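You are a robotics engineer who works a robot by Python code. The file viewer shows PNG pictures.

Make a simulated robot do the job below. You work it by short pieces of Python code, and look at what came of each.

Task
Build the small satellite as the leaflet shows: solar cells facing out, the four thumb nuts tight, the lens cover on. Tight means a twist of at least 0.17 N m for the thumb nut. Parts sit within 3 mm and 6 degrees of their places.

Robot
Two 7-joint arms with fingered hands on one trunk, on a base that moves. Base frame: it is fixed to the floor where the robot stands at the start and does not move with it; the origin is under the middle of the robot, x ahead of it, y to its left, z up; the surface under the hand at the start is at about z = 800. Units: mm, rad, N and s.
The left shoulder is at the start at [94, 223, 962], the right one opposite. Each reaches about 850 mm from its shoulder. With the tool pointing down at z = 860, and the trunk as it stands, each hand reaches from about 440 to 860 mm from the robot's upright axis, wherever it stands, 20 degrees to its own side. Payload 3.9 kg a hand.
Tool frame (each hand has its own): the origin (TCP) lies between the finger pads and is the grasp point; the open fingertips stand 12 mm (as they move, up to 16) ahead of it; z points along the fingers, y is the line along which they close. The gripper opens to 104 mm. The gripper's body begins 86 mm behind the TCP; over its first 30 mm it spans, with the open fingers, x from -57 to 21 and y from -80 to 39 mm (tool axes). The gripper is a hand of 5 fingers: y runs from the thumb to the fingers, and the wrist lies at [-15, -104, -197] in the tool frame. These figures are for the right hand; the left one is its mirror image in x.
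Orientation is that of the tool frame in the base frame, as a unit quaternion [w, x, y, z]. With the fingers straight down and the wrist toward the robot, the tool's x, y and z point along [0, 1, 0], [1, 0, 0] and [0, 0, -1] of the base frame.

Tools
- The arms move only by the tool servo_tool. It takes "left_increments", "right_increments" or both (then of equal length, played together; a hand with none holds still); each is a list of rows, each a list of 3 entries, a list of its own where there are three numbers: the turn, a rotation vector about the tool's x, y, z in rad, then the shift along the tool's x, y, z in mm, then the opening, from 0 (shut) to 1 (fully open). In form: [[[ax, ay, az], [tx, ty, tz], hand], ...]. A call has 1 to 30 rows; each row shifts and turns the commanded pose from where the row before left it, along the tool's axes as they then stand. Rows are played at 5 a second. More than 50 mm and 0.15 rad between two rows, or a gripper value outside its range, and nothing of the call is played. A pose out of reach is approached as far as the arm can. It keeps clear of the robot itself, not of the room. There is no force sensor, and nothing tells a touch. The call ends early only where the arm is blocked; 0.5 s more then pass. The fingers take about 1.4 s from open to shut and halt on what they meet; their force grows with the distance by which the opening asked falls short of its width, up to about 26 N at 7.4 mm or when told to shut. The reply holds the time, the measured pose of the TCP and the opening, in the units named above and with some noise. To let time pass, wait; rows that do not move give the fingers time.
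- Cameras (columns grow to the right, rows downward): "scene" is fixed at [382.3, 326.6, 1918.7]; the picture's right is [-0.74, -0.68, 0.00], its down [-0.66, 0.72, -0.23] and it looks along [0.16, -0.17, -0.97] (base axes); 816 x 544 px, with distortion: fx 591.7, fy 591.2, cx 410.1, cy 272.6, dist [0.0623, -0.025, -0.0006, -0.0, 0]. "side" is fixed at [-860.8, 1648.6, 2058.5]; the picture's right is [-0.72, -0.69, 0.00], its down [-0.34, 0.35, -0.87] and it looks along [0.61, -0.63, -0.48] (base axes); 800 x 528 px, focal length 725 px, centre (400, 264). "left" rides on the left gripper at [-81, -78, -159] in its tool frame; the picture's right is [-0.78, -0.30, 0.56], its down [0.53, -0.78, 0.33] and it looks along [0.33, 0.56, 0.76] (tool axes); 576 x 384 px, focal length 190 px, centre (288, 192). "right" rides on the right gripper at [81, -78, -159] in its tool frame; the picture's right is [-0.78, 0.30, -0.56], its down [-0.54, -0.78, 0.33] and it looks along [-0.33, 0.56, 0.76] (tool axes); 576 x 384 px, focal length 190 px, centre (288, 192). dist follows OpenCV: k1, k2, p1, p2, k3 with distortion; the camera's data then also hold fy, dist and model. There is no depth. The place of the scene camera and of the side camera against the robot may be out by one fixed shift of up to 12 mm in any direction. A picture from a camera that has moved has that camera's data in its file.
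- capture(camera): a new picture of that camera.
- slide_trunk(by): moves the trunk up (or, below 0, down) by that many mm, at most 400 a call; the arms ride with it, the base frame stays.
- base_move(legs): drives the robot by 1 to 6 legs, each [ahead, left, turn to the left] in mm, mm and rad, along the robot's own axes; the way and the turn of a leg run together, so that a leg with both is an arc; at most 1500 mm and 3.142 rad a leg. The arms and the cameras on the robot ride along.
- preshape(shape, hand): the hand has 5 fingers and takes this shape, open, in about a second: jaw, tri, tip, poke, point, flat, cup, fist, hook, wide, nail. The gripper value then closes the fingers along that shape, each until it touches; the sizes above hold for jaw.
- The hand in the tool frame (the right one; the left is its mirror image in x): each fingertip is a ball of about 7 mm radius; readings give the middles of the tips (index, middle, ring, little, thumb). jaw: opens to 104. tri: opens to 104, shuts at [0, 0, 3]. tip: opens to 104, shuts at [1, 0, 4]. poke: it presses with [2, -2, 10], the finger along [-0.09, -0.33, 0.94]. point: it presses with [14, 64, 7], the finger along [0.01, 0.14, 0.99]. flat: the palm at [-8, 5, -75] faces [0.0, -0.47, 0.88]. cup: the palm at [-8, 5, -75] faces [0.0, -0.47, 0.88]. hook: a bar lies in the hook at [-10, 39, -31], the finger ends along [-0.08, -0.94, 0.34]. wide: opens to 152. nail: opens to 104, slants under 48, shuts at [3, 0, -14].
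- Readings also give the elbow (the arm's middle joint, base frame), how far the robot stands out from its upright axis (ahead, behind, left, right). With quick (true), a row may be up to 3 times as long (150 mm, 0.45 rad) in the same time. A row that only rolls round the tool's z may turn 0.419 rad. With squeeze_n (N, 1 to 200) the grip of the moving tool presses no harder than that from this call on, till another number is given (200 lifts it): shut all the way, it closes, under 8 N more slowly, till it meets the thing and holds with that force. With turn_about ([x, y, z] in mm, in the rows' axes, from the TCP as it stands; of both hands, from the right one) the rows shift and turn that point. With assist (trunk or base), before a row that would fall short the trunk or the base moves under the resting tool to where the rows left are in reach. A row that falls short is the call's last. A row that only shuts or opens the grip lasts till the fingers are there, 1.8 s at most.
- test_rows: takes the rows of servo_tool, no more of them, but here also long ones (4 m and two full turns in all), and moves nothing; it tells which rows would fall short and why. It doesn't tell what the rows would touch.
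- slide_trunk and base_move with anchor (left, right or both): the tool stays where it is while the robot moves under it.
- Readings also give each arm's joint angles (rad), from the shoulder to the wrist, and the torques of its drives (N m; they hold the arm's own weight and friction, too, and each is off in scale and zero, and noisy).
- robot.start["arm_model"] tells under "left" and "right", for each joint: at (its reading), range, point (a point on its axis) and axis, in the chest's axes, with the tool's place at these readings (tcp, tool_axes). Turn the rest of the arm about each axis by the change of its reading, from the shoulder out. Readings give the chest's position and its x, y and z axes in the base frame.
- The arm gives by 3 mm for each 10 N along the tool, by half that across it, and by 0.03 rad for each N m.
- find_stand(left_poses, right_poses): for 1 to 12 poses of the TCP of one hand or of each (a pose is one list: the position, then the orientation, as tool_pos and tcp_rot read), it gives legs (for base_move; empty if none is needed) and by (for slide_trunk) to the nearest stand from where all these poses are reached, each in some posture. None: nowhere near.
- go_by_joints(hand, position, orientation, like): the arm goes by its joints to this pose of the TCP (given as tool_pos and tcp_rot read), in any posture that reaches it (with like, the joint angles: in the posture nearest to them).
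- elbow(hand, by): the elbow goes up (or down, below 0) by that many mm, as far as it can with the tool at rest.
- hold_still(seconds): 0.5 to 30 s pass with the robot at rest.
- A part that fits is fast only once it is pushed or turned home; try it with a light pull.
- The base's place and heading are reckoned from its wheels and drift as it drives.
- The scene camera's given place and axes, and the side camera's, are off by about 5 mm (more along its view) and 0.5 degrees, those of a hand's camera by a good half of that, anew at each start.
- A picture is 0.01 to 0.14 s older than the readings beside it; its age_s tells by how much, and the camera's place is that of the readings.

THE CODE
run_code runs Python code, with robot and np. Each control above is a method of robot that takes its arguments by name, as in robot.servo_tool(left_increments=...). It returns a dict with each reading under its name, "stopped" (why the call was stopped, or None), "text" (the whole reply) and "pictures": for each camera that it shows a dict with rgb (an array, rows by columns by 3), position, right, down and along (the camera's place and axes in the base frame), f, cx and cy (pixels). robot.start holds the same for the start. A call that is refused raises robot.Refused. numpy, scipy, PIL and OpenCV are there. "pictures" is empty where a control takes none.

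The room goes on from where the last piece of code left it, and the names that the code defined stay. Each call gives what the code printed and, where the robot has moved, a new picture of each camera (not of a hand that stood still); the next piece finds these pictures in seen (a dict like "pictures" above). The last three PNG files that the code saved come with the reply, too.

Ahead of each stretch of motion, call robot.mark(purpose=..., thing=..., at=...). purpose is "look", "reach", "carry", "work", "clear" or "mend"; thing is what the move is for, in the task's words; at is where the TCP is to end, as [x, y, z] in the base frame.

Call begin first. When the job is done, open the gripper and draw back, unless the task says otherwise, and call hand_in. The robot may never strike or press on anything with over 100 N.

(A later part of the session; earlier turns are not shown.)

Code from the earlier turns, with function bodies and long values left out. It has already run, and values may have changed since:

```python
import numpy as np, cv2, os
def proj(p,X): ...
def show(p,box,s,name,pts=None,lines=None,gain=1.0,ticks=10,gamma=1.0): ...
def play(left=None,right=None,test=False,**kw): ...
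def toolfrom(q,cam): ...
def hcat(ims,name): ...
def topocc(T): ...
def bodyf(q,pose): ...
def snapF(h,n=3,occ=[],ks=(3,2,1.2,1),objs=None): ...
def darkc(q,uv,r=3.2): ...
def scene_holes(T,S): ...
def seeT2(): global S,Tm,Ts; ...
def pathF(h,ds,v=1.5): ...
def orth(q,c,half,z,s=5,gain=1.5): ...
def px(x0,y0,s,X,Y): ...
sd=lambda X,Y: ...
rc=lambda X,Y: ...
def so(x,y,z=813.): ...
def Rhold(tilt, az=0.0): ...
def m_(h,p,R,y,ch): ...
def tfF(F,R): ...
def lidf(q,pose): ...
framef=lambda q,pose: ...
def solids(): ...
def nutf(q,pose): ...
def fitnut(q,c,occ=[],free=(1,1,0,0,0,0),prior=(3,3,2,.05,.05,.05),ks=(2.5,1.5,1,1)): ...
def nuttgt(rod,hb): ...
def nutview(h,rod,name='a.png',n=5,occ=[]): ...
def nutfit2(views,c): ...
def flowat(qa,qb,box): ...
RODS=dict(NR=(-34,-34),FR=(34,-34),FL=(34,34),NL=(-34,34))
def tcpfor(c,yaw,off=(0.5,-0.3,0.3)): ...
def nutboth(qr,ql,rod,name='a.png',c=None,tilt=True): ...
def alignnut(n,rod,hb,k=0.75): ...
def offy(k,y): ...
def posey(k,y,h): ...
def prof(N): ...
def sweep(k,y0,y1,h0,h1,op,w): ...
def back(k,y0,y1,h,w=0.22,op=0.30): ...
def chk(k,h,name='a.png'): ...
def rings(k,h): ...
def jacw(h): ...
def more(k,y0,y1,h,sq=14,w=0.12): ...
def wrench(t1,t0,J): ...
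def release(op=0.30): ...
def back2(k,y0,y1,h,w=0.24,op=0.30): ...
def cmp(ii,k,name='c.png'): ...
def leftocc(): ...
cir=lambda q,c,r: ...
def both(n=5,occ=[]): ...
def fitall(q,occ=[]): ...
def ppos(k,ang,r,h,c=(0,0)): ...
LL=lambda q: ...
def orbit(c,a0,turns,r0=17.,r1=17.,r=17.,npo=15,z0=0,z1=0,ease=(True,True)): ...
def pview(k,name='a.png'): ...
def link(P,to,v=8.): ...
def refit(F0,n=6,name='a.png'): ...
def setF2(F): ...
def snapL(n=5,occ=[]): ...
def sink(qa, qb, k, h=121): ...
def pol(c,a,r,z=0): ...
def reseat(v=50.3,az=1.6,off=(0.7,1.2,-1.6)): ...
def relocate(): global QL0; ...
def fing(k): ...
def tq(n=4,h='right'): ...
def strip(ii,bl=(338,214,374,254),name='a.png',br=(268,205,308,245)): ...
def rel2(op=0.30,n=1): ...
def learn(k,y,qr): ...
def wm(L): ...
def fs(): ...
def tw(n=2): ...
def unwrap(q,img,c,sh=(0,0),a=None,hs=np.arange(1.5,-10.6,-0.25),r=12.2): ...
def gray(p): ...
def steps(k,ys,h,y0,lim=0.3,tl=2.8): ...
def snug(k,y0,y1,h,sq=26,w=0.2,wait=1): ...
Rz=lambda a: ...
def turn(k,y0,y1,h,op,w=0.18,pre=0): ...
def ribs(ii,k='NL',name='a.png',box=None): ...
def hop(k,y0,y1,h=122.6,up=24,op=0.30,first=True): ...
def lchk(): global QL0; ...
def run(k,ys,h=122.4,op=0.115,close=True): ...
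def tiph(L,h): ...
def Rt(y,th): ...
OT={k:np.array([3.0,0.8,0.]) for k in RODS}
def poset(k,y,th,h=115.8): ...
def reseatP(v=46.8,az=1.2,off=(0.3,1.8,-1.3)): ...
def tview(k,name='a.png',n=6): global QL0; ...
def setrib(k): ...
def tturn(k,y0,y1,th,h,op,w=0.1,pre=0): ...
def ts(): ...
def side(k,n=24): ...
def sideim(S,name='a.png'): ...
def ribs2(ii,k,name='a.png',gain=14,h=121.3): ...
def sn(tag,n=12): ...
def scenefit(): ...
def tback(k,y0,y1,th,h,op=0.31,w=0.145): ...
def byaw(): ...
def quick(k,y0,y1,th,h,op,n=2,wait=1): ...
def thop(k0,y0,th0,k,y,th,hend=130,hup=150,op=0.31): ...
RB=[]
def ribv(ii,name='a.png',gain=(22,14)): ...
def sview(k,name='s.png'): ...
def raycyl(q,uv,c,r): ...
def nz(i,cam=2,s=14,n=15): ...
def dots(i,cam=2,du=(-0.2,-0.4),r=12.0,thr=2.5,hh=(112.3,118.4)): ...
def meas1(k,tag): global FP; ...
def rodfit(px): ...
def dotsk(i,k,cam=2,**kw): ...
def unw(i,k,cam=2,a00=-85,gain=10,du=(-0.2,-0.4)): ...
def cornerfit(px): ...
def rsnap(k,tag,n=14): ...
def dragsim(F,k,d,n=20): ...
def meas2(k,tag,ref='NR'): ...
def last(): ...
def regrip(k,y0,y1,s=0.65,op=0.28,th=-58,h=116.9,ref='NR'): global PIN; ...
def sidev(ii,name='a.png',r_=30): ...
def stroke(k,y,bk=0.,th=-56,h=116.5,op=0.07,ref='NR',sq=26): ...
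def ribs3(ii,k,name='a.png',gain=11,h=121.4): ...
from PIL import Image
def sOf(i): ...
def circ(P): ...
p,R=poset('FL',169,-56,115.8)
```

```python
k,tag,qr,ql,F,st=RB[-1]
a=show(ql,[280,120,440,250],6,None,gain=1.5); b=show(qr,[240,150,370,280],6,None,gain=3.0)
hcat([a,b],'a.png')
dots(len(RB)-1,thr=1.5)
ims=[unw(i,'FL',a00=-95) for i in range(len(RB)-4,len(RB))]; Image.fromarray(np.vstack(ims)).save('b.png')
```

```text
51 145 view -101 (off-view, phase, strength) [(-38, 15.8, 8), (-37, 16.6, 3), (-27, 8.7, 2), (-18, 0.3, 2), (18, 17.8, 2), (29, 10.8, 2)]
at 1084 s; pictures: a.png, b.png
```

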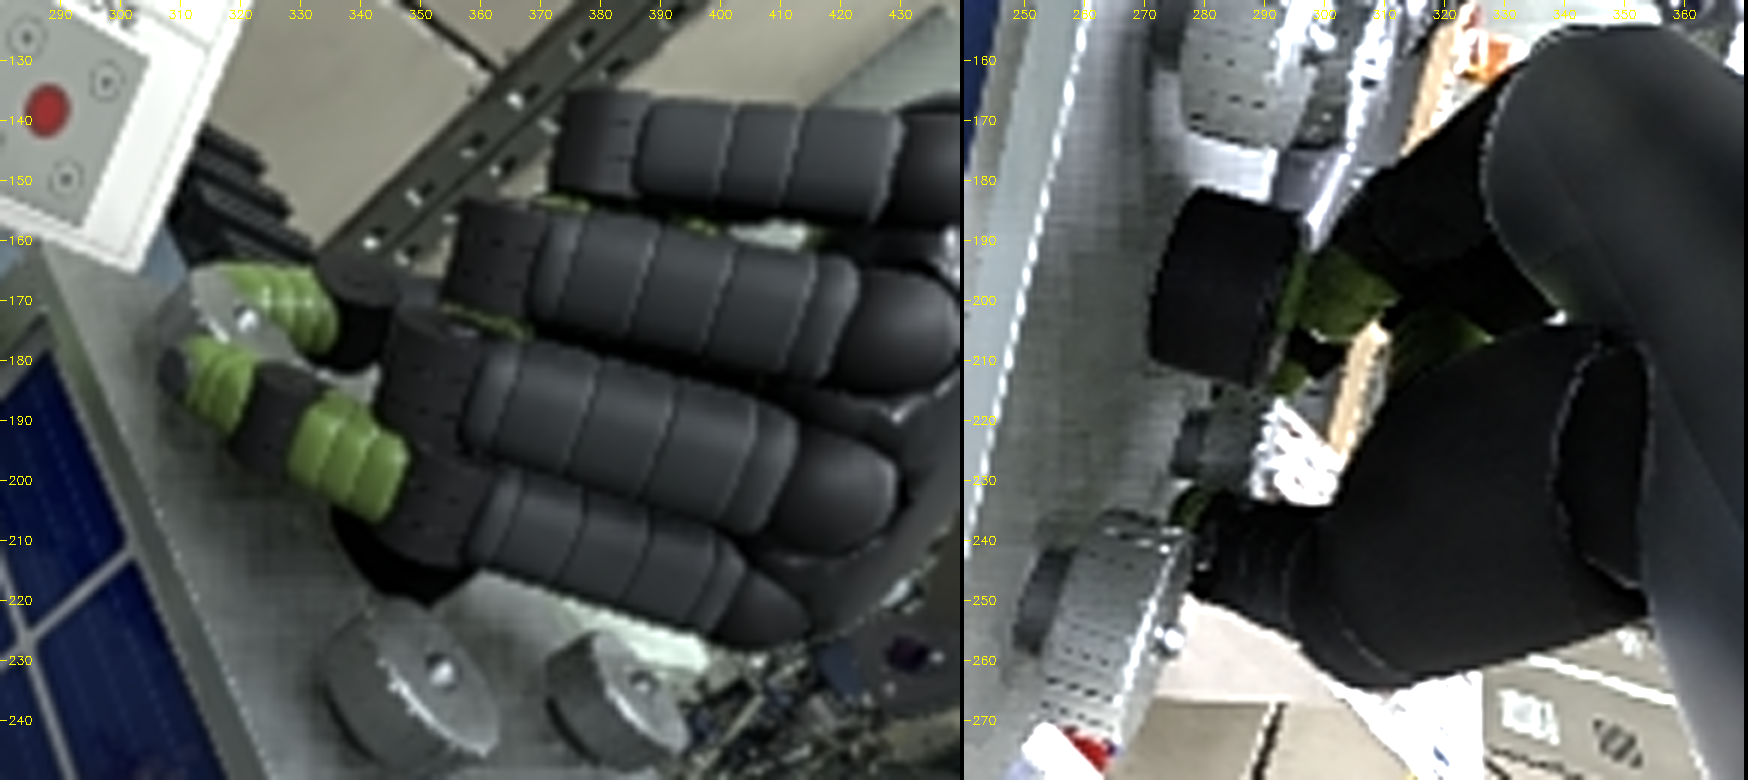

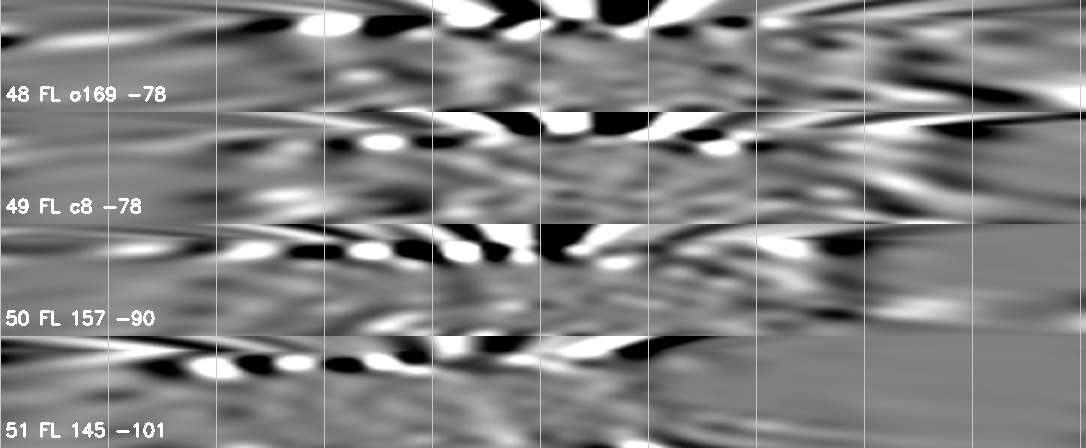

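```python
stroke('FL',134,bk=0.9,h=116.5,sq=18,ref='FR'); print(np.round(sOf(len(RB)-1),1)); dots(len(RB)-1,thr=1.5)
```

```text
t 1085.0 right pos [414.8 176.4 918.5] yaw 133.6 err [ 3.4 -2.2 -0.2] rot [ 0. -3. -7.] grip 12.5 q [ 0.79  0.72 -1.34  1.92  1.6  -0.49 -1.95]
  tw 0.071 t [8.63, 1.3, 6.55, 3.0, 0.45, 0.49, -0.03] tips [[1.1, 12.9, 3.5], [-0.6, -12.6, 3.3]] grip 12.5 L [0.06, -1.36, -0.04]
   body [387.2 141.2] 6.59
52 134 nut in tool [0.3 1.3 4.7] s 1.5 tips h [116.3, 117.9] yaw 133.4 seen-cmd [ 3.3 -3.5  0.3]
52 134 view -113 (off-view, phase, strength) [(-44, 17.4, 6), (-35, 8.2, 4), (-19, 5.5, 3), (-10, 14.7, 4), (32, 2.7, 8)]
52 134 view 135 (off-view, phase, strength) [(-32, 6.9, 5), (28, 12.4, 8), (32, 16.8, 7)]
   ref FR [(-14, 15.8), (16, 9.4), (22, 15.3), (22, 15.9), (23, 16.1), (33, 8.3), (34, 9.0), (34, 9.2)]
[  1.5   1.3  -0.8 133.4   6.6]
52 134 view -113 (off-view, phase, strength) [(-44, 17.4, 6), (-35, 8.2, 4), (-19, 5.5, 3), (-10, 14.7, 4), (32, 2.7, 8)]
at 1085 s; pictures: scene, right, side, s_.png
```

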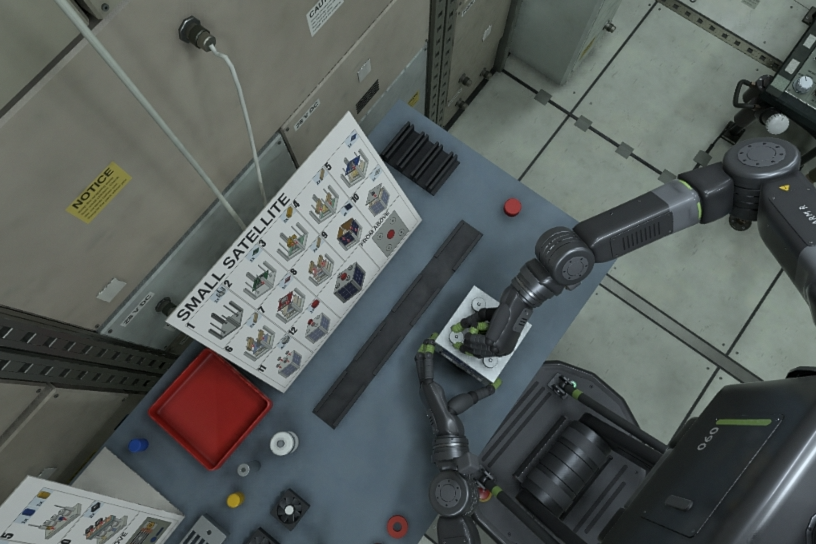

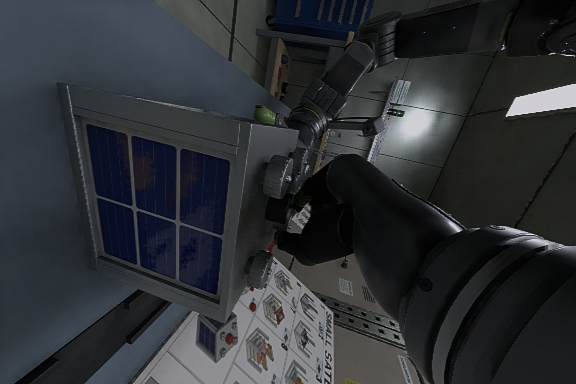

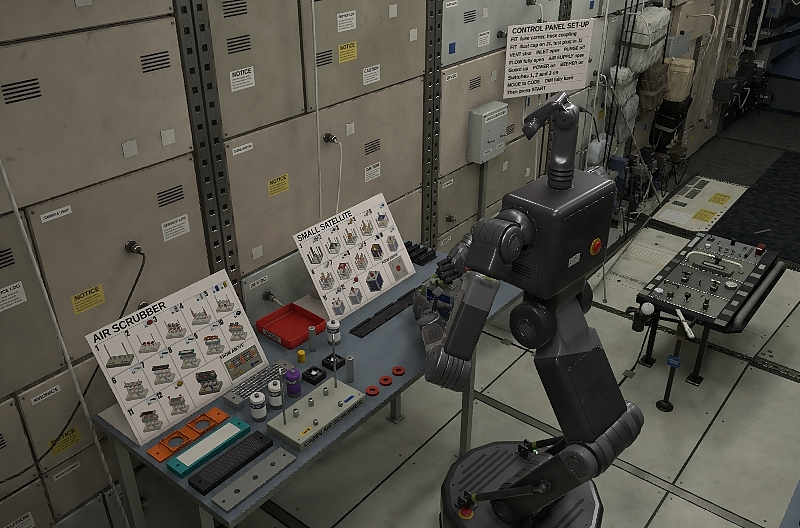

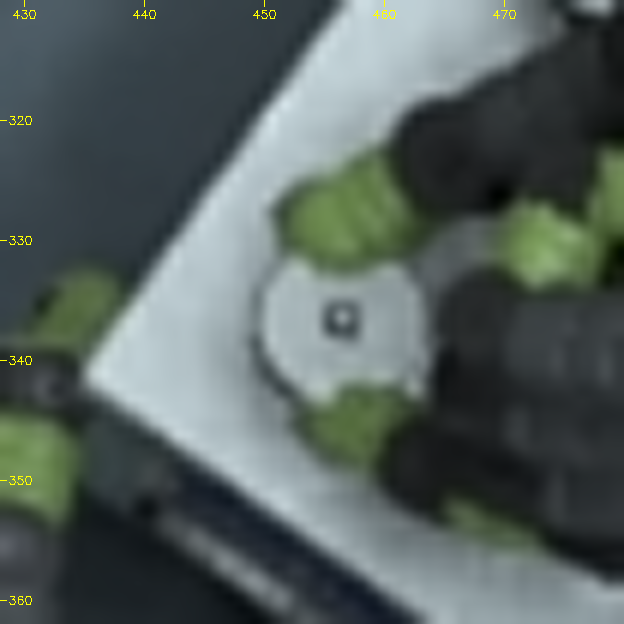

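```python
stroke('FL',123,bk=0.3,h=116.3,sq=20,ref='FR'); print(np.round(sOf(len(RB)-1),1)); dots(len(RB)-1,thr=1.5)
```

```text
t 1085.7 right pos [414.3 176.6 918.9] yaw 122.5 err [ 2.8 -2.9  0.4] rot [ 0. -3. -9.] grip 11.9 q [ 0.67  0.7  -1.25  2.02  1.03 -0.47 -1.4 ]
  tw 0.026 t [6.7, 1.27, 5.45, 3.88, 0.01, 0.46, -0.04] tips [[2.3, 12.7, 4.4], [-0.2, -16.5, 2.7]] grip 11.9 L [0.1, -1.46, 0.01]
   body [387.  141.6] 6.58
53 123 nut in tool [0.1 0.5 3.7] s 0.7 tips h [114.0, 117.3] yaw 122.1 seen-cmd [ 2.6 -2.5 -0.2]
53 123 view -124 (off-view, phase, strength) [(-12, 1.7, 10), (0, 13.1, 3), (7, 2.5, 7), (41, 0.1, 3)]
53 123 view 135 (off-view, phase, strength) [(0, 2.9, 6), (7, 9.9, 4)]
   ref FR [(-39, 11.8), (-20, 13.0), (11, 7.1), (17, 13.5), (28, 6.1), (28, 6.5), (28, 6.9), (35, 13.1), (44, 4.6), (45, 5.1), (45, 5.5)]
[  0.7   0.5  -0.  122.1   6.6]
53 123 view -124 (off-view, phase, strength) [(-44, 5.1, 2), (-12, 1.7, 10), (0, 13.1, 3), (7, 2.5, 7), (41, 0.1, 3)]
at 1086 s; pictures: scene, right, side, s_.png
```

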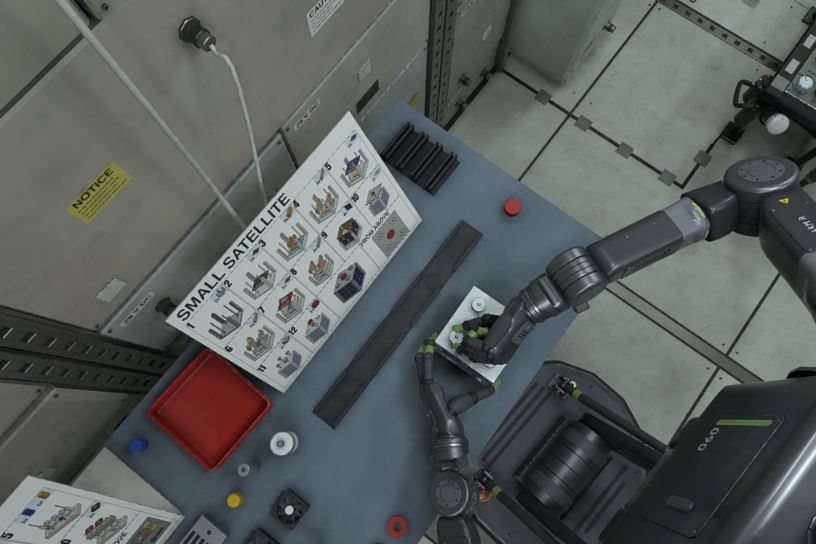

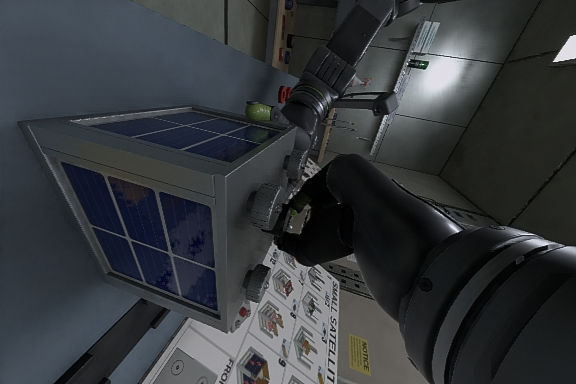

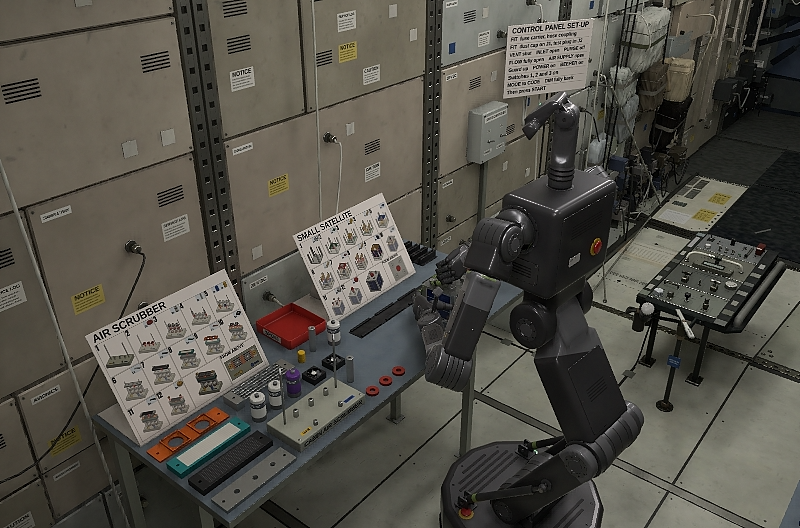

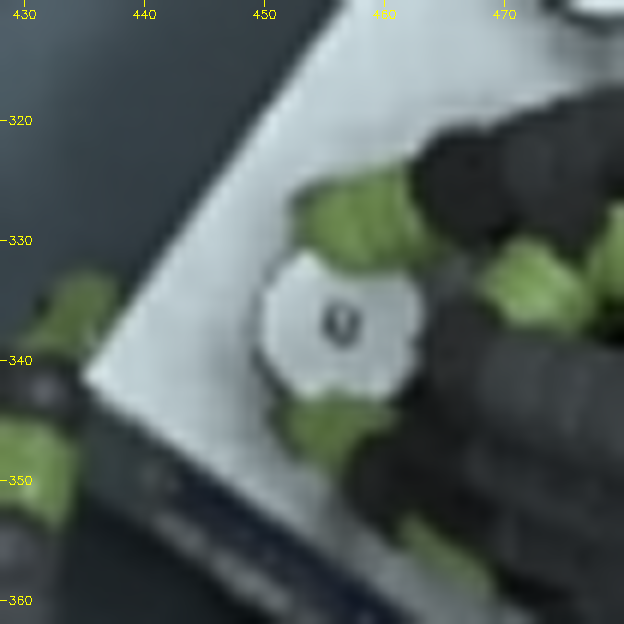

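```python
for i in range(len(RB)):
    k,tag,qr,ql,F,st=RB[i]; T=np.array(st['right_fingertips']); p,R=toolfrom(qr,'R'); f=R[:,2]*[1,1,0]; f/=np.linalg.norm(f); ft=R.T@f; up=R.T@[0,0,1]
    print(i,k,'%-9s'%tag,'t %.1f'%st['t'],'grip %4.1f'%st['right_grip_width'],'idx',T[0],'thumb',T[4],'| fwd i %.1f t %.1f diff %.1f'%(T[0]@ft,T[4]@ft,(T[4]-T[0])@ft),'s %.1f'%sOf(i)[0],'wm %.2f'%wm(st)[0], st['right_joint torques'][4:])
```

```text
0 FR open190   t 982.3 grip 32.6 idx [-0.8 24.   4.1] thumb [  0.3 -24.3   2.7] | fwd i 3.9 t 2.1 diff -1.7 s 0.6 wm 0.26 [1.03, -0.19, 0.08]
1 FR closed190 t 983.9 grip 14.7 idx [ 3.5 12.   3.6] thumb [ -0.2 -13.4   2.3] | fwd i 1.2 t 2.1 diff 0.9 s -0.4 wm 0.15 [0.2, -0.4, 0.13]
2 FR 158       t 984.8 grip 11.7 idx [ 1.2 11.9  3.8] thumb [ -0.9 -13.9   3.1] | fwd i 2.6 t 3.1 diff 0.5 s -1.7 wm 0.13 [0.58, -0.11, 0.06]
3 FR open188   t 987.8 grip 28.1 idx [ 0.6 22.   3.7] thumb [ -0.5 -22.7   2.6] | fwd i 2.8 t 2.4 diff -0.4 s 0.9 wm 0.26 [1.04, -0.09, 0.07]
4 FR closed188 t 989.1 grip 15.8 idx [ 0.8 14.3  4.4] thumb [  0.1 -16.1   1.3] | fwd i 3.3 t 1.0 diff -2.3 s -1.3 wm 0.25 [0.51, -0.45, 0.18]
5 FR 171       t 989.9 grip 16.2 idx [ 1.3 13.9  3.6] thumb [ -0.9 -18.4   2.2] | fwd i 2.4 t 2.3 diff -0.0 s -0.3 wm 0.13 [0.79, 0.16, -0.01]
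6 FR 162       t 990.6 grip 16.0 idx [ 0.3 13.2  3.3] thumb [ -0.9 -18.4   2.2] | fwd i 2.6 t 2.4 diff -0.2 s 0.2 wm 0.19 [0.83, 0.43, 0.0]
7 FR 151       t 991.3 grip 15.6 idx [ 0.3 13.2  3.3] thumb [ -0.9 -18.4   2.2] | fwd i 2.5 t 2.4 diff -0.1 s 0.3 wm 0.31 [0.72, 0.54, 0.12]
8 FR 139       t 991.9 grip 15.2 idx [ 0.8 13.8  3.8] thumb [  0.3 -15.2   1.5] | fwd i 2.8 t 1.1 diff -1.8 s -5.0 wm 0.26 [0.51, -0.26, 0.24]
9 FL open168   t 997.2 grip 34.4 idx [ 0.  23.3  2.9] thumb [  0.3 -23.2   2.6] | fwd i 2.2 t 2.3 diff 0.1 s 0.8 wm 0.23 [1.02, 0.13, 0.06]
10 FL c168      t 998.7 grip 14.6 idx [ 1.6 19.2  5. ] thumb [  0.  -18.    4.3] | fwd i 3.2 t 3.8 diff 0.5 s 0.5 wm 0.03 [0.6, -0.39, 0.0]
11 FL 155       t 999.5 grip 11.6 idx [ 1.7 13.1  4. ] thumb [ -0.6 -11.9   2.1] | fwd i 2.4 t 2.2 diff -0.2 s 0.6 wm 0.15 [0.12, -0.22, 0.17]
12 FL 143       t 1000.4 grip 13.3 idx [ 1.7 13.1  4. ] thumb [ -0.9 -13.4   2.7] | fwd i 2.5 t 2.8 diff 0.3 s 4.3 wm 0.17 [0.13, 0.64, 0.03]
13 FL o168      t 1003.6 grip 32.4 idx [ 0.4 22.2  4.3] thumb [  0.2 -22.4   3.4] | fwd i 3.7 t 2.5 diff -1.1 s 0.3 wm 0.17 [0.61, -0.16, 0.1]
14 FL o168      t 1004.7 grip 31.1 idx [-0.2 23.7  4.7] thumb [  0.2 -22.4   3.4] | fwd i 4.0 t 2.9 diff -1.1 s -1.3 wm 0.24 [1.0, 0.12, 0.07]
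15 FL c168      t 1006.3 grip 14.8 idx [ 1.5 20.   4.8] thumb [ -0.4 -16.8   4.1] | fwd i 3.2 t 3.8 diff 0.6 s -0.6 wm 0.06 [0.69, 0.03, -0.04]
16 FL 155       t 1007.0 grip 14.2 idx [2.9 9.9 3.4] thumb [ -1.5 -12.1   2. ] | fwd i 1.3 t 2.5 diff 1.2 s -5.7 wm 0.12 [-0.21, -0.41, 0.21]
17 FL 143       t 1007.8 grip  9.9 idx [1.1 9.6 3.1] thumb [-4.1 -7.   0.4] | fwd i 2.0 t 2.5 diff 0.6 s -6.5 wm 0.15 [0.61, 0.41, 0.01]
18 FL o150      t 1011.9 grip 32.2 idx [ 0.  22.1  4. ] thumb [  0.  -24.    3.4] | fwd i 3.2 t 3.1 diff -0.2 s -0.6 wm 0.17 [1.04, 0.2, 0.0]
19 FL c150      t 1013.6 grip 14.1 idx [ 1.4 13.   2.7] thumb [ -0.8 -14.1   2.9] | fwd i 1.4 t 3.0 diff 1.5 s 0.4 wm 0.24 [1.1, 0.18, 0.06]
20 FL d         t 1015.8 grip  9.6 idx [ 0.7 11.8  3.3] thumb [  0.3 -13.9   2.8] | fwd i 2.4 t 2.2 diff -0.2 s 7.4 wm -0.15 [-0.23, 0.32, -0.16]
21 FL d         t 1015.8 grip  9.6 idx [ 0.7 11.8  3.3] thumb [  0.3 -13.9   2.8] | fwd i 2.4 t 2.2 diff -0.2 s 15.1 wm -0.15 [-0.23, 0.32, -0.16]
22 NL hover     t 1025.9 grip 28.1 idx [-1.  22.2  4. ] thumb [ -0.5 -23.    2.9] | fwd i 3.9 t 2.8 diff -1.1 s -0.9 wm 0.20 [0.87, 0.29, 0.05]
23 NL o153      t 1027.0 grip 28.1 idx [-1.  22.2  4. ] thumb [ -0.5 -23.    2.9] | fwd i 3.9 t 2.8 diff -1.1 s -0.1 wm 0.19 [0.72, 0.42, 0.03]
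24 NL c153      t 1028.6 grip 16.0 idx [ 1.  10.8  2.2] thumb [ -0.2 -11.5   1. ] | fwd i 1.3 t 1.0 diff -0.3 s -5.1 wm 0.22 [0.9, 0.05, 0.1]
25 NL 142       t 1029.5 grip 11.3 idx [ 2.   1.9 -1.2] thumb [-2.9  1.3 -3.8] | fwd i -2.1 t -1.7 diff 0.4 s 5.7 wm 0.18 [0.22, 0.47, 0.07]
26 NL hover     t 1034.7 grip 30.6 idx [-0.3 21.8  4.4] thumb [  0.  -23.8   2.4] | fwd i 3.7 t 2.2 diff -1.6 s 0.2 wm 0.25 [0.93, 0.19, 0.09]
27 NL o170      t 1035.9 grip 30.6 idx [-0.3 21.8  4.4] thumb [  0.  -23.8   2.4] | fwd i 3.7 t 2.2 diff -1.5 s 1.1 wm 0.20 [1.04, 0.14, 0.03]
28 NL c170      t 1037.5 grip 14.1 idx [ 2.8 11.1  3.4] thumb [  1.  -10.3   1. ] | fwd i 1.3 t 0.4 diff -1.0 s 7.4 wm 0.20 [1.35, 0.48, -0.06]
29 NL wait      t 1038.0 grip 14.1 idx [ 2.8 11.1  3.4] thumb [  1.3 -11.1   1.3] | fwd i 1.3 t 0.5 diff -0.9 s 8.0 wm 0.17 [1.05, 0.42, -0.04]
30 NL wait2     t 1039.1 grip  8.0 idx [ 1.3 10.2  4.2] thumb [  0.1 -13.5   3.9] | fwd i 2.8 t 3.3 diff 0.6 s 10.8 wm 0.18 [1.45, 0.38, -0.08]
31 NL o153      t 1048.1 grip 30.1 idx [ 0.3 23.   3.8] thumb [  0.  -23.3   3. ] | fwd i 2.9 t 2.6 diff -0.3 s 0.3 wm 0.18 [0.95, 0.29, 0.02]
32 NL c153      t 1049.7 grip 16.4 idx [ 1.  14.   3.9] thumb [  0.7 -16.5   1.5] | fwd i 2.7 t 0.9 diff -1.7 s -2.2 wm 0.12 [0.78, -0.12, 0.05]
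33 NL 143       t 1050.4 grip 13.8 idx [ 1.4 10.4  2.9] thumb [ -1.3 -13.1   2.2] | fwd i 1.7 t 2.6 diff 0.9 s -4.9 wm 0.07 [0.21, -0.66, 0.18]
34 NL o154      t 1053.5 grip 26.2 idx [-0.3 21.6  5.2] thumb [  0.5 -22.8   2.2] | fwd i 4.4 t 1.7 diff -2.7 s 1.3 wm 0.24 [0.72, 0.25, 0.1]
35 NL c154      t 1055.1 grip 11.0 idx [2.3 6.6 2.9] thumb [ 0.8 -9.6  1. ] | fwd i 1.2 t 0.4 diff -0.8 s 13.8 wm 0.28 [0.59, 2.08, -0.17]
36 NL o166      t 1057.6 grip 26.9 idx [2.3 9.3 0.4] thumb [ -0.6 -23.1   3.8] | fwd i -0.9 t 3.6 diff 4.5 s 10.3 wm 0.24 [1.14, 2.68, -0.34]
37 NL o165      t 1060.8 grip 30.1 idx [ 1.4 21.3  4. ] thumb [  0.1 -21.2   2.9] | fwd i 2.4 t 2.5 diff 0.1 s 0.1 wm 0.19 [0.65, 0.67, -0.01]
38 NL c8        t 1062.4 grip 10.7 idx [ 1.1 10.7  4.1] thumb [ -1.9 -13.8   3. ] | fwd i 2.7 t 3.6 diff 0.9 s -2.2 wm 0.18 [0.21, -0.04, 0.15]
39 NL 154       t 1063.1 grip 11.3 idx [ 0.9 10.2  3.3] thumb [ -1.4 -16.4   3.2] | fwd i 2.2 t 3.5 diff 1.3 s -2.7 wm 0.19 [0.24, -0.05, 0.17]
40 NL 142       t 1064.0 grip  7.8 idx [1.  9.7 3.9] thumb [ -2.3 -15.3   4.1] | fwd i 2.6 t 4.7 diff 2.1 s -1.5 wm 0.12 [0.34, -0.05, 0.11]
41 NL 130       t 1064.8 grip  7.6 idx [ 1.7 10.7  3.7] thumb [ -0.7 -17.1   4.1] | fwd i 2.1 t 3.8 diff 1.7 s 2.1 wm 0.10 [0.31, 0.37, 0.06]
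42 NL 118       t 1065.6 grip  7.4 idx [ 1.3 12.8  4.5] thumb [ -2.1 -22.5   5.1] | fwd i 3.1 t 5.3 diff 2.2 s 5.5 wm 0.21 [-0.4, 0.07, 0.09]
43 NL o160      t 1068.3 grip 27.5 idx [ 1.9 18.2  3.9] thumb [  0.1 -22.6   3.2] | fwd i 2.2 t 2.6 diff 0.4 s 0.5 wm 0.13 [0.54, 0.13, 0.04]
44 NL c8        t 1069.1 grip 13.6 idx [ 1.2 18.3  5.3] thumb [ -0.2 -18.    2.9] | fwd i 3.6 t 2.6 diff -1.1 s 0.2 wm 0.14 [0.7, 0.13, 0.03]
45 NL 148       t 1069.8 grip 14.8 idx [ 1.7 15.1  3.7] thumb [ -1.  -19.2   3.8] | fwd i 2.1 t 3.7 diff 1.6 s -0.8 wm 0.14 [0.54, -0.19, 0.12]
46 NL 136       t 1070.6 grip  8.1 idx [2.5 5.  2.1] thumb [-3.5  2.  -3.6] | fwd i 0.3 t -1.0 diff -1.4 s -12.5 wm 0.15 [0.09, -0.39, 0.2]
47 NL o136      t 1072.1 grip 33.5 idx [ 0.4 22.9  3.7] thumb [ -1.7 -25.3   2.8] | fwd i 2.8 t 3.3 diff 0.5 s -13.9 wm 0.24 [0.62, 0.48, 0.15]
48 FL o169      t 1080.8 grip 29.7 idx [ 1.3 22.4  4. ] thumb [  0.4 -22.9   2.5] | fwd i 2.5 t 1.9 diff -0.6 s 0.7 wm 0.07 [0.51, -0.09, 0.01]
49 FL c8        t 1082.5 grip 14.3 idx [ 0.7 18.8  5.2] thumb [ -0.1 -18.3   3.6] | fwd i 3.8 t 3.1 diff -0.8 s 0.5 wm 0.18 [0.76, -0.45, 0.13]
50 FL 157       t 1083.3 grip 15.2 idx [ 1.1 16.1  3.8] thumb [ -1.  -19.    4.4] | fwd i 2.5 t 4.2 diff 1.7 s -0.2 wm 0.11 [0.35, 0.08, 0.05]
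51 FL 145       t 1084.1 grip 13.0 idx [ 0.9 11.9  3. ] thumb [ -0.6 -12.6   3.3] | fwd i 2.0 t 3.1 diff 1.1 s 1.1 wm 0.19 [0.39, 0.51, 0.05]
52 FL 134       t 1085.0 grip 12.5 idx [ 1.1 12.9  3.5] thumb [ -0.6 -12.6   3.3] | fwd i 2.2 t 3.1 diff 0.9 s 1.5 wm 0.07 [0.45, 0.49, -0.03]
53 FL 123       t 1085.7 grip 11.9 idx [ 2.3 12.7  4.4] thumb [ -0.2 -16.5   2.7] | fwd i 2.3 t 2.4 diff 0.2 s 0.7 wm 0.03 [0.01, 0.46, -0.04]
at 1086 s; pictures: none, as the robot has not moved
```

```python
stroke('FL',113,bk=0.3,h=116.5,sq=20,ref='FR'); print(np.round(sOf(len(RB)-1),1)); dots(len(RB)-1,thr=1.5)
```

```text
t 1086.4 right pos [416.  178.  917.5] yaw 112.9 err [ 4.8 -2.  -1.2] rot [ 1. -6. -2.] grip 9.9 q [ 0.45  0.62 -1.06  2.08  0.65 -0.61 -1.15]
  tw 0.136 t [5.08, 1.52, 2.13, 5.16, 0.81, 0.09, 0.25] tips [[2.2, 12.9, 3.8], [-0.7, -12.4, 3.0]] grip 9.9 L [0.04, -0.89, -0.01]
   body [386.2 141.2] 6.67
54 113 nut in tool [1.5 0.3 1.1] s -2.2 tips h [114.1, 117.1] yaw 112.2 seen-cmd [ 4.4 -1.6 -0.8]
54 113 view -134 (off-view, phase, strength) [(-33, 6.8, 3), (-1, 2.7, 3), (27, 12.7, 9), (30, 15.8, 6), (34, 1.7, 11)]
54 113 view 135 (off-view, phase, strength) [(-37, 1.6, 8), (-33, 5.9, 3), (-25, 13.8, 3), (17, 1.4, 5), (40, 6.8, 4)]
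   ref FR [(-27, 11.2), (3, 5.4), (20, 4.5), (20, 4.9), (21, 5.2), (26, 11.0), (27, 11.4), (27, 11.9), (37, 3.4), (37, 3.7)]
[ -2.2   0.3   0.3 112.2   6.7]
54 113 view -134 (off-view, phase, strength) [(-33, 6.8, 3), (-21, 0.3, 2), (-1, 2.7, 3), (27, 12.7, 9), (30, 15.8, 6), (34, 1.7, 11)]
at 1086 s; pictures: scene, right, side, s_.png
```

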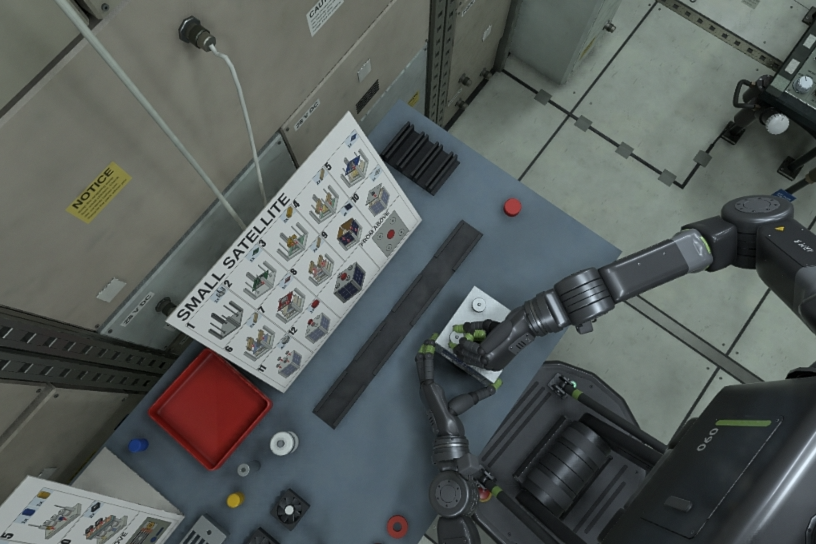

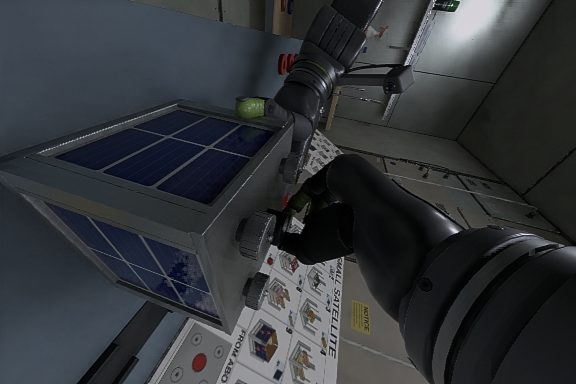

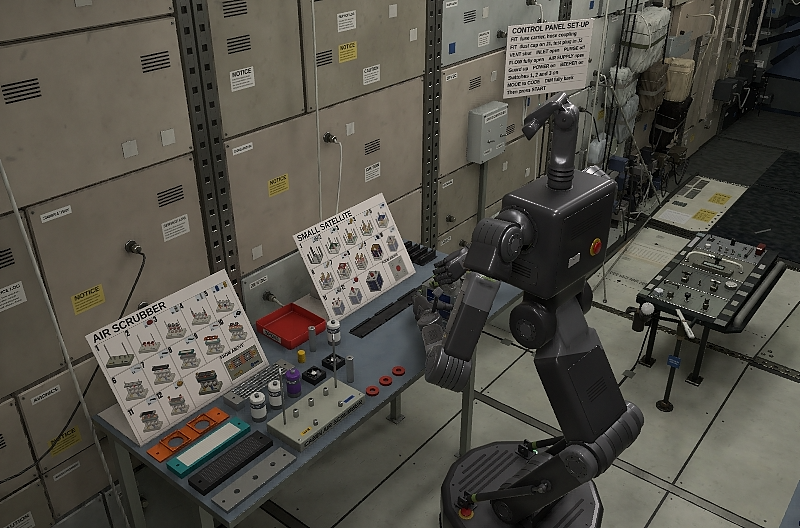

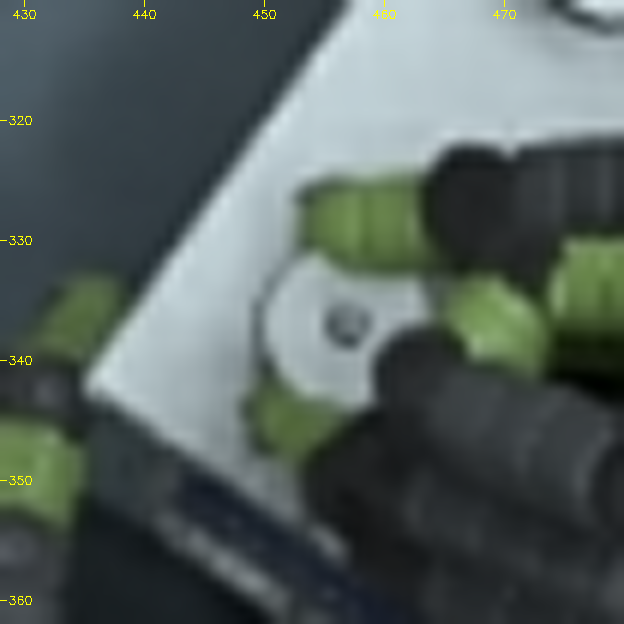

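```python
p,R=poset('FL',102,-56,116.5); play(right=[(p,R,0.07)],test=True,quick=True) if False else None
stroke('FL',102,bk=1.6,h=116.8,sq=20,ref='FR'); print(np.round(sOf(len(RB)-1),1))
```

```text
t 1087.2 right pos [415.4 177.9 918.2] yaw 101.3 err [ 5.6 -2.4 -0.8] rot [  2.  -8. -11.] grip 9.3 q [ 0.26  0.48 -0.94  2.13  0.3  -0.75 -0.97]
  tw 0.158 t [3.67, -0.12, 1.44, 6.99, 0.86, 0.53, 0.24] tips [[0.8, 11.1, 4.0], [-2.3, -13.4, 3.7]] grip 9.3 L [0.17, -0.25, 0.07]
   body [384.4 140.3] 6.45
55 102 nut in tool [ 2.8 -0.8  0.5] s -3.4 tips h [115.8, 118.8] yaw 101.0 seen-cmd [ 5.1 -1.6 -0.4]
55 102 view -145 (off-view, phase, strength) [(8, 0.8, 3)]
55 102 view 135 (off-view, phase, strength) [(10, 12.6, 3), (14, 16.3, 3), (18, 2.2, 4), (41, 7.5, 4)]
   ref FR [(-36, 8.0), (-2, 6.5), (15, 5.1), (15, 5.5), (22, 11.9), (32, 3.9)]
[ -3.4  -0.8  -0.4 101.    6.4]
at 1087 s; pictures: scene, right, side, s_.png
```

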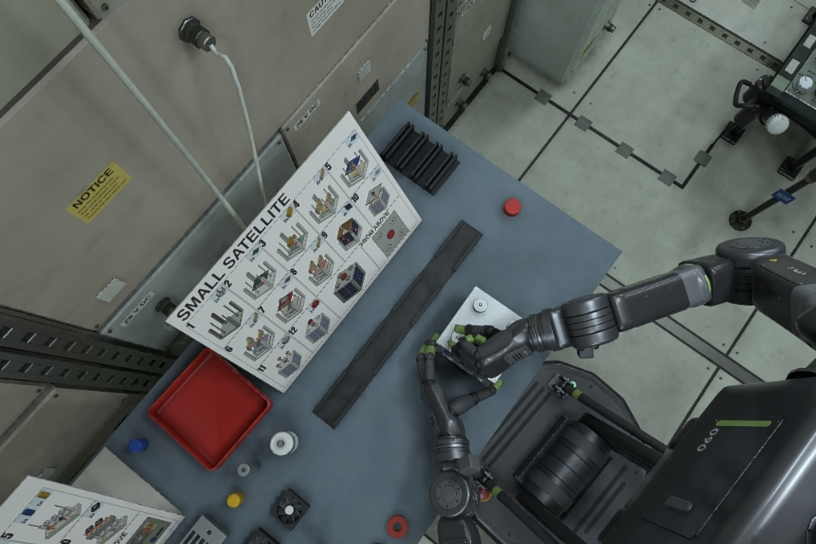

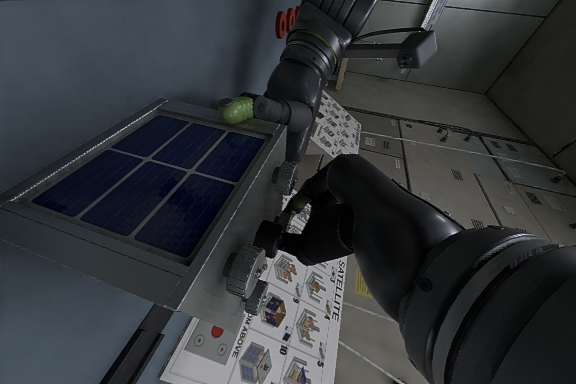

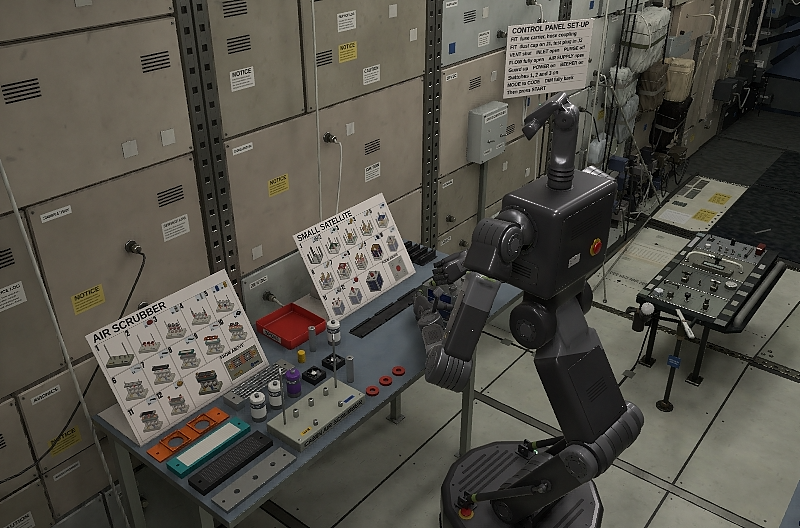

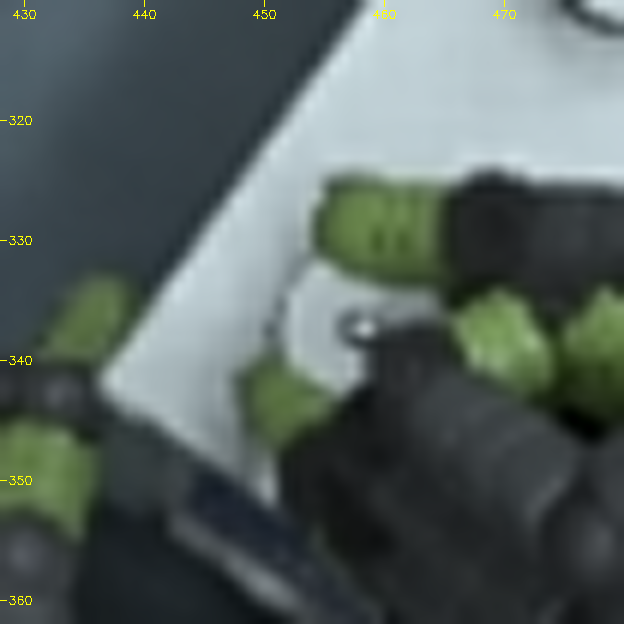

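```python
OT['FL']=np.array([3.6,-2.2,-0.3])
robot.mark(purpose='reach',thing='thumb nut (far left)',at=[float(x) for x in poset('FL',162,-56,116.3)[0]])
regrip('FL',102,162,s=0.6,op=0.28,th=-56,h=116.5,ref='FR'); print(np.round(sOf(len(RB)-1),1)); dots(len(RB)-1,thr=1.5)
```

```text
t 1088.5 right pos [411.3 178.7 917.3] yaw 101.5 err [ 1.5 -1.6 -1.7] rot [-2. -5. -9.] grip 30.7 q [ 0.26  0.48 -0.94  2.14  0.3  -0.76 -0.97]
   body [384.6 139.7] 6.28
   body [384.7 139.7] 6.23
t 1090.8 right pos [412.2 175.8 918.2] yaw 161.6 err [ 1.8 -1.1 -0.4] rot [ 5. -2. -7.] grip 29.3 q [ 0.85  0.57 -1.23  1.58  2.07 -1.08 -2.59]
  tw 0.256 t [11.27, 2.28, 7.55, 4.73, 0.89, 0.22, 0.09] tips [[1.2, 22.7, 3.9], [-0.1, -22.4, 2.7]] grip 29.3 L [0.14, -0.14, 0.05]
   body [385.4 139.8] 6.16
56 o162 nut in tool [ 1.  -0.3  3.2] s -0.2 tips h [115.5, 117.8] yaw 161.2 seen-cmd [ 3.6 -1.8  0.2]
56 o162 view -85 (off-view, phase, strength) [(-18, 16.3, 6), (-10, 7.0, 9), (0, 17.3, 14), (11, 9.5, 13), (13, 12.0, 7), (21, 1.6, 11), (37, 0.2, 3)]
56 o162 view 135 (off-view, phase, strength) [(-15, 5.0, 4), (26, 10.3, 16)]
   ref FR [(-36, 16.2), (-35, 16.7), (-18, 16.1), (-18, 16.3), (0, 15.8), (0, 16.5), (12, 10.1), (30, 9.9), (30, 10.0), (30, 10.1)]
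[ -0.2  -0.3  -0.5 161.2   6.2]
56 o162 view -85 (off-view, phase, strength) [(-18, 16.3, 6), (-10, 7.0, 9), (0, 17.3, 14), (11, 9.5, 13), (13, 12.0, 7), (21, 1.6, 11), (37, 0.2, 3)]
at 1091 s; pictures: scene, right, side, s_.png
```

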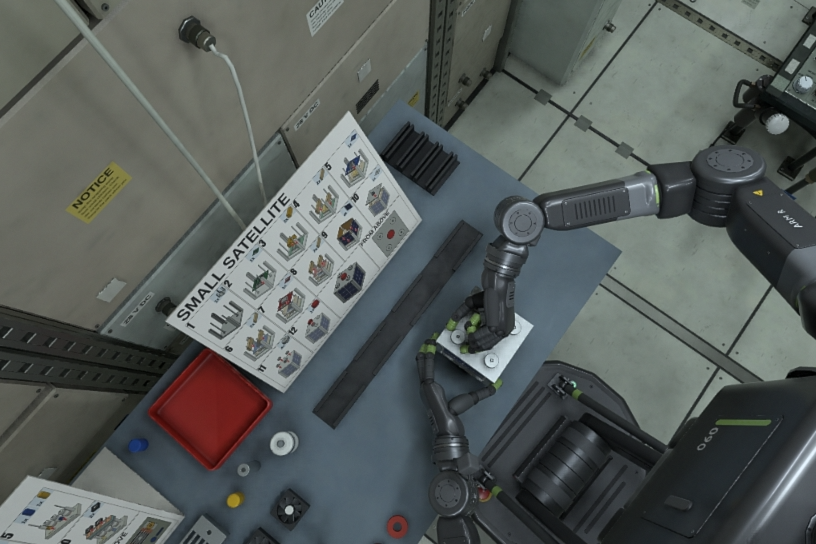

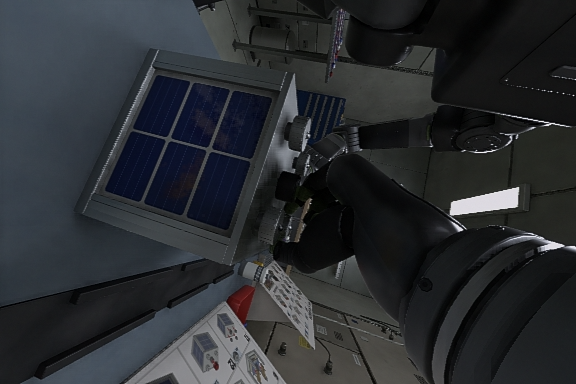

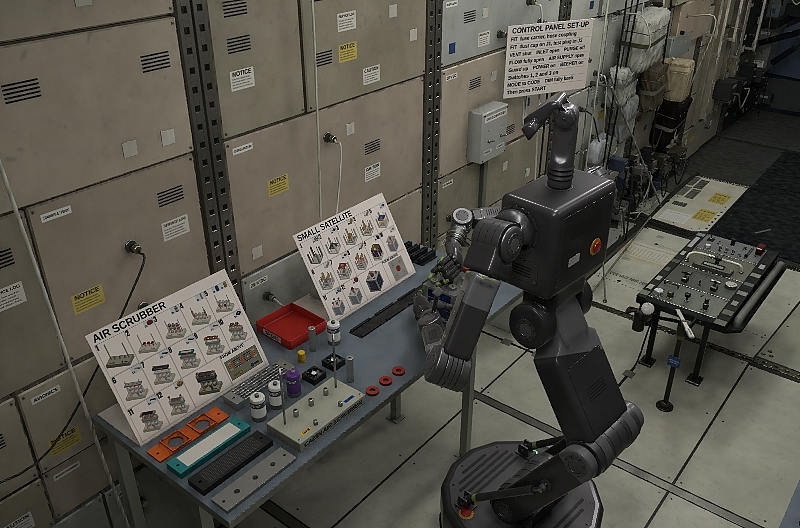

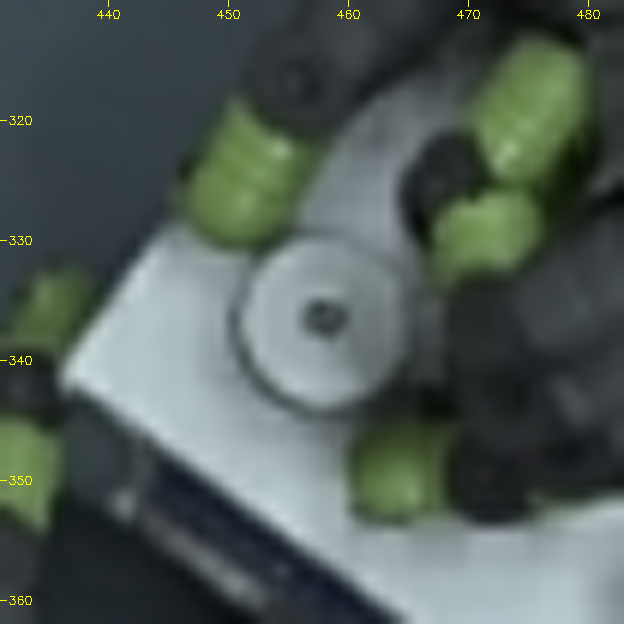

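```python
ims=[]
for i in (48,50,51,52,56):
    k,tag,qr,ql,F,st=RB[i]; c=F[0]+F[1]@np.array([RODS[k][0]-0.2,RODS[k][1]-0.4,116.4]); u=proj(qr,c[None])[0]
    a=np.radians(np.arange(0,361,10)); L=[proj(qr,c+np.c_[12*np.cos(a),12*np.sin(a),np.full(len(a),z)]) for z in(-5,5)]
    ims.append(np.vstack([show(qr,np.r_[u-16,u+16].astype(int),11,None,gain=3.0),show(qr,np.r_[u-16,u+16].astype(int),11,None,gain=3.0,lines=L)]))
hcat(ims,'a.png')
ims=[]
for i in (48,49,50,51,52,53,54,55,56):
    k,tag,qr,ql,F,st=RB[i]; c=F[0]+F[1]@np.array([RODS[k][0]-0.2,RODS[k][1]-0.4,116.4]); u=proj(ql,c[None])[0]
    ims.append(show(ql,np.r_[u-16,u+16].astype(int),11,None,gain=1.8))
Image.fromarray(np.vstack([np.hstack(ims[:5]),np.hstack(ims[5:]+[ims[0]*0])])).save('b.png')
```

```text
at 1091 s; pictures: a.png, b.png
```

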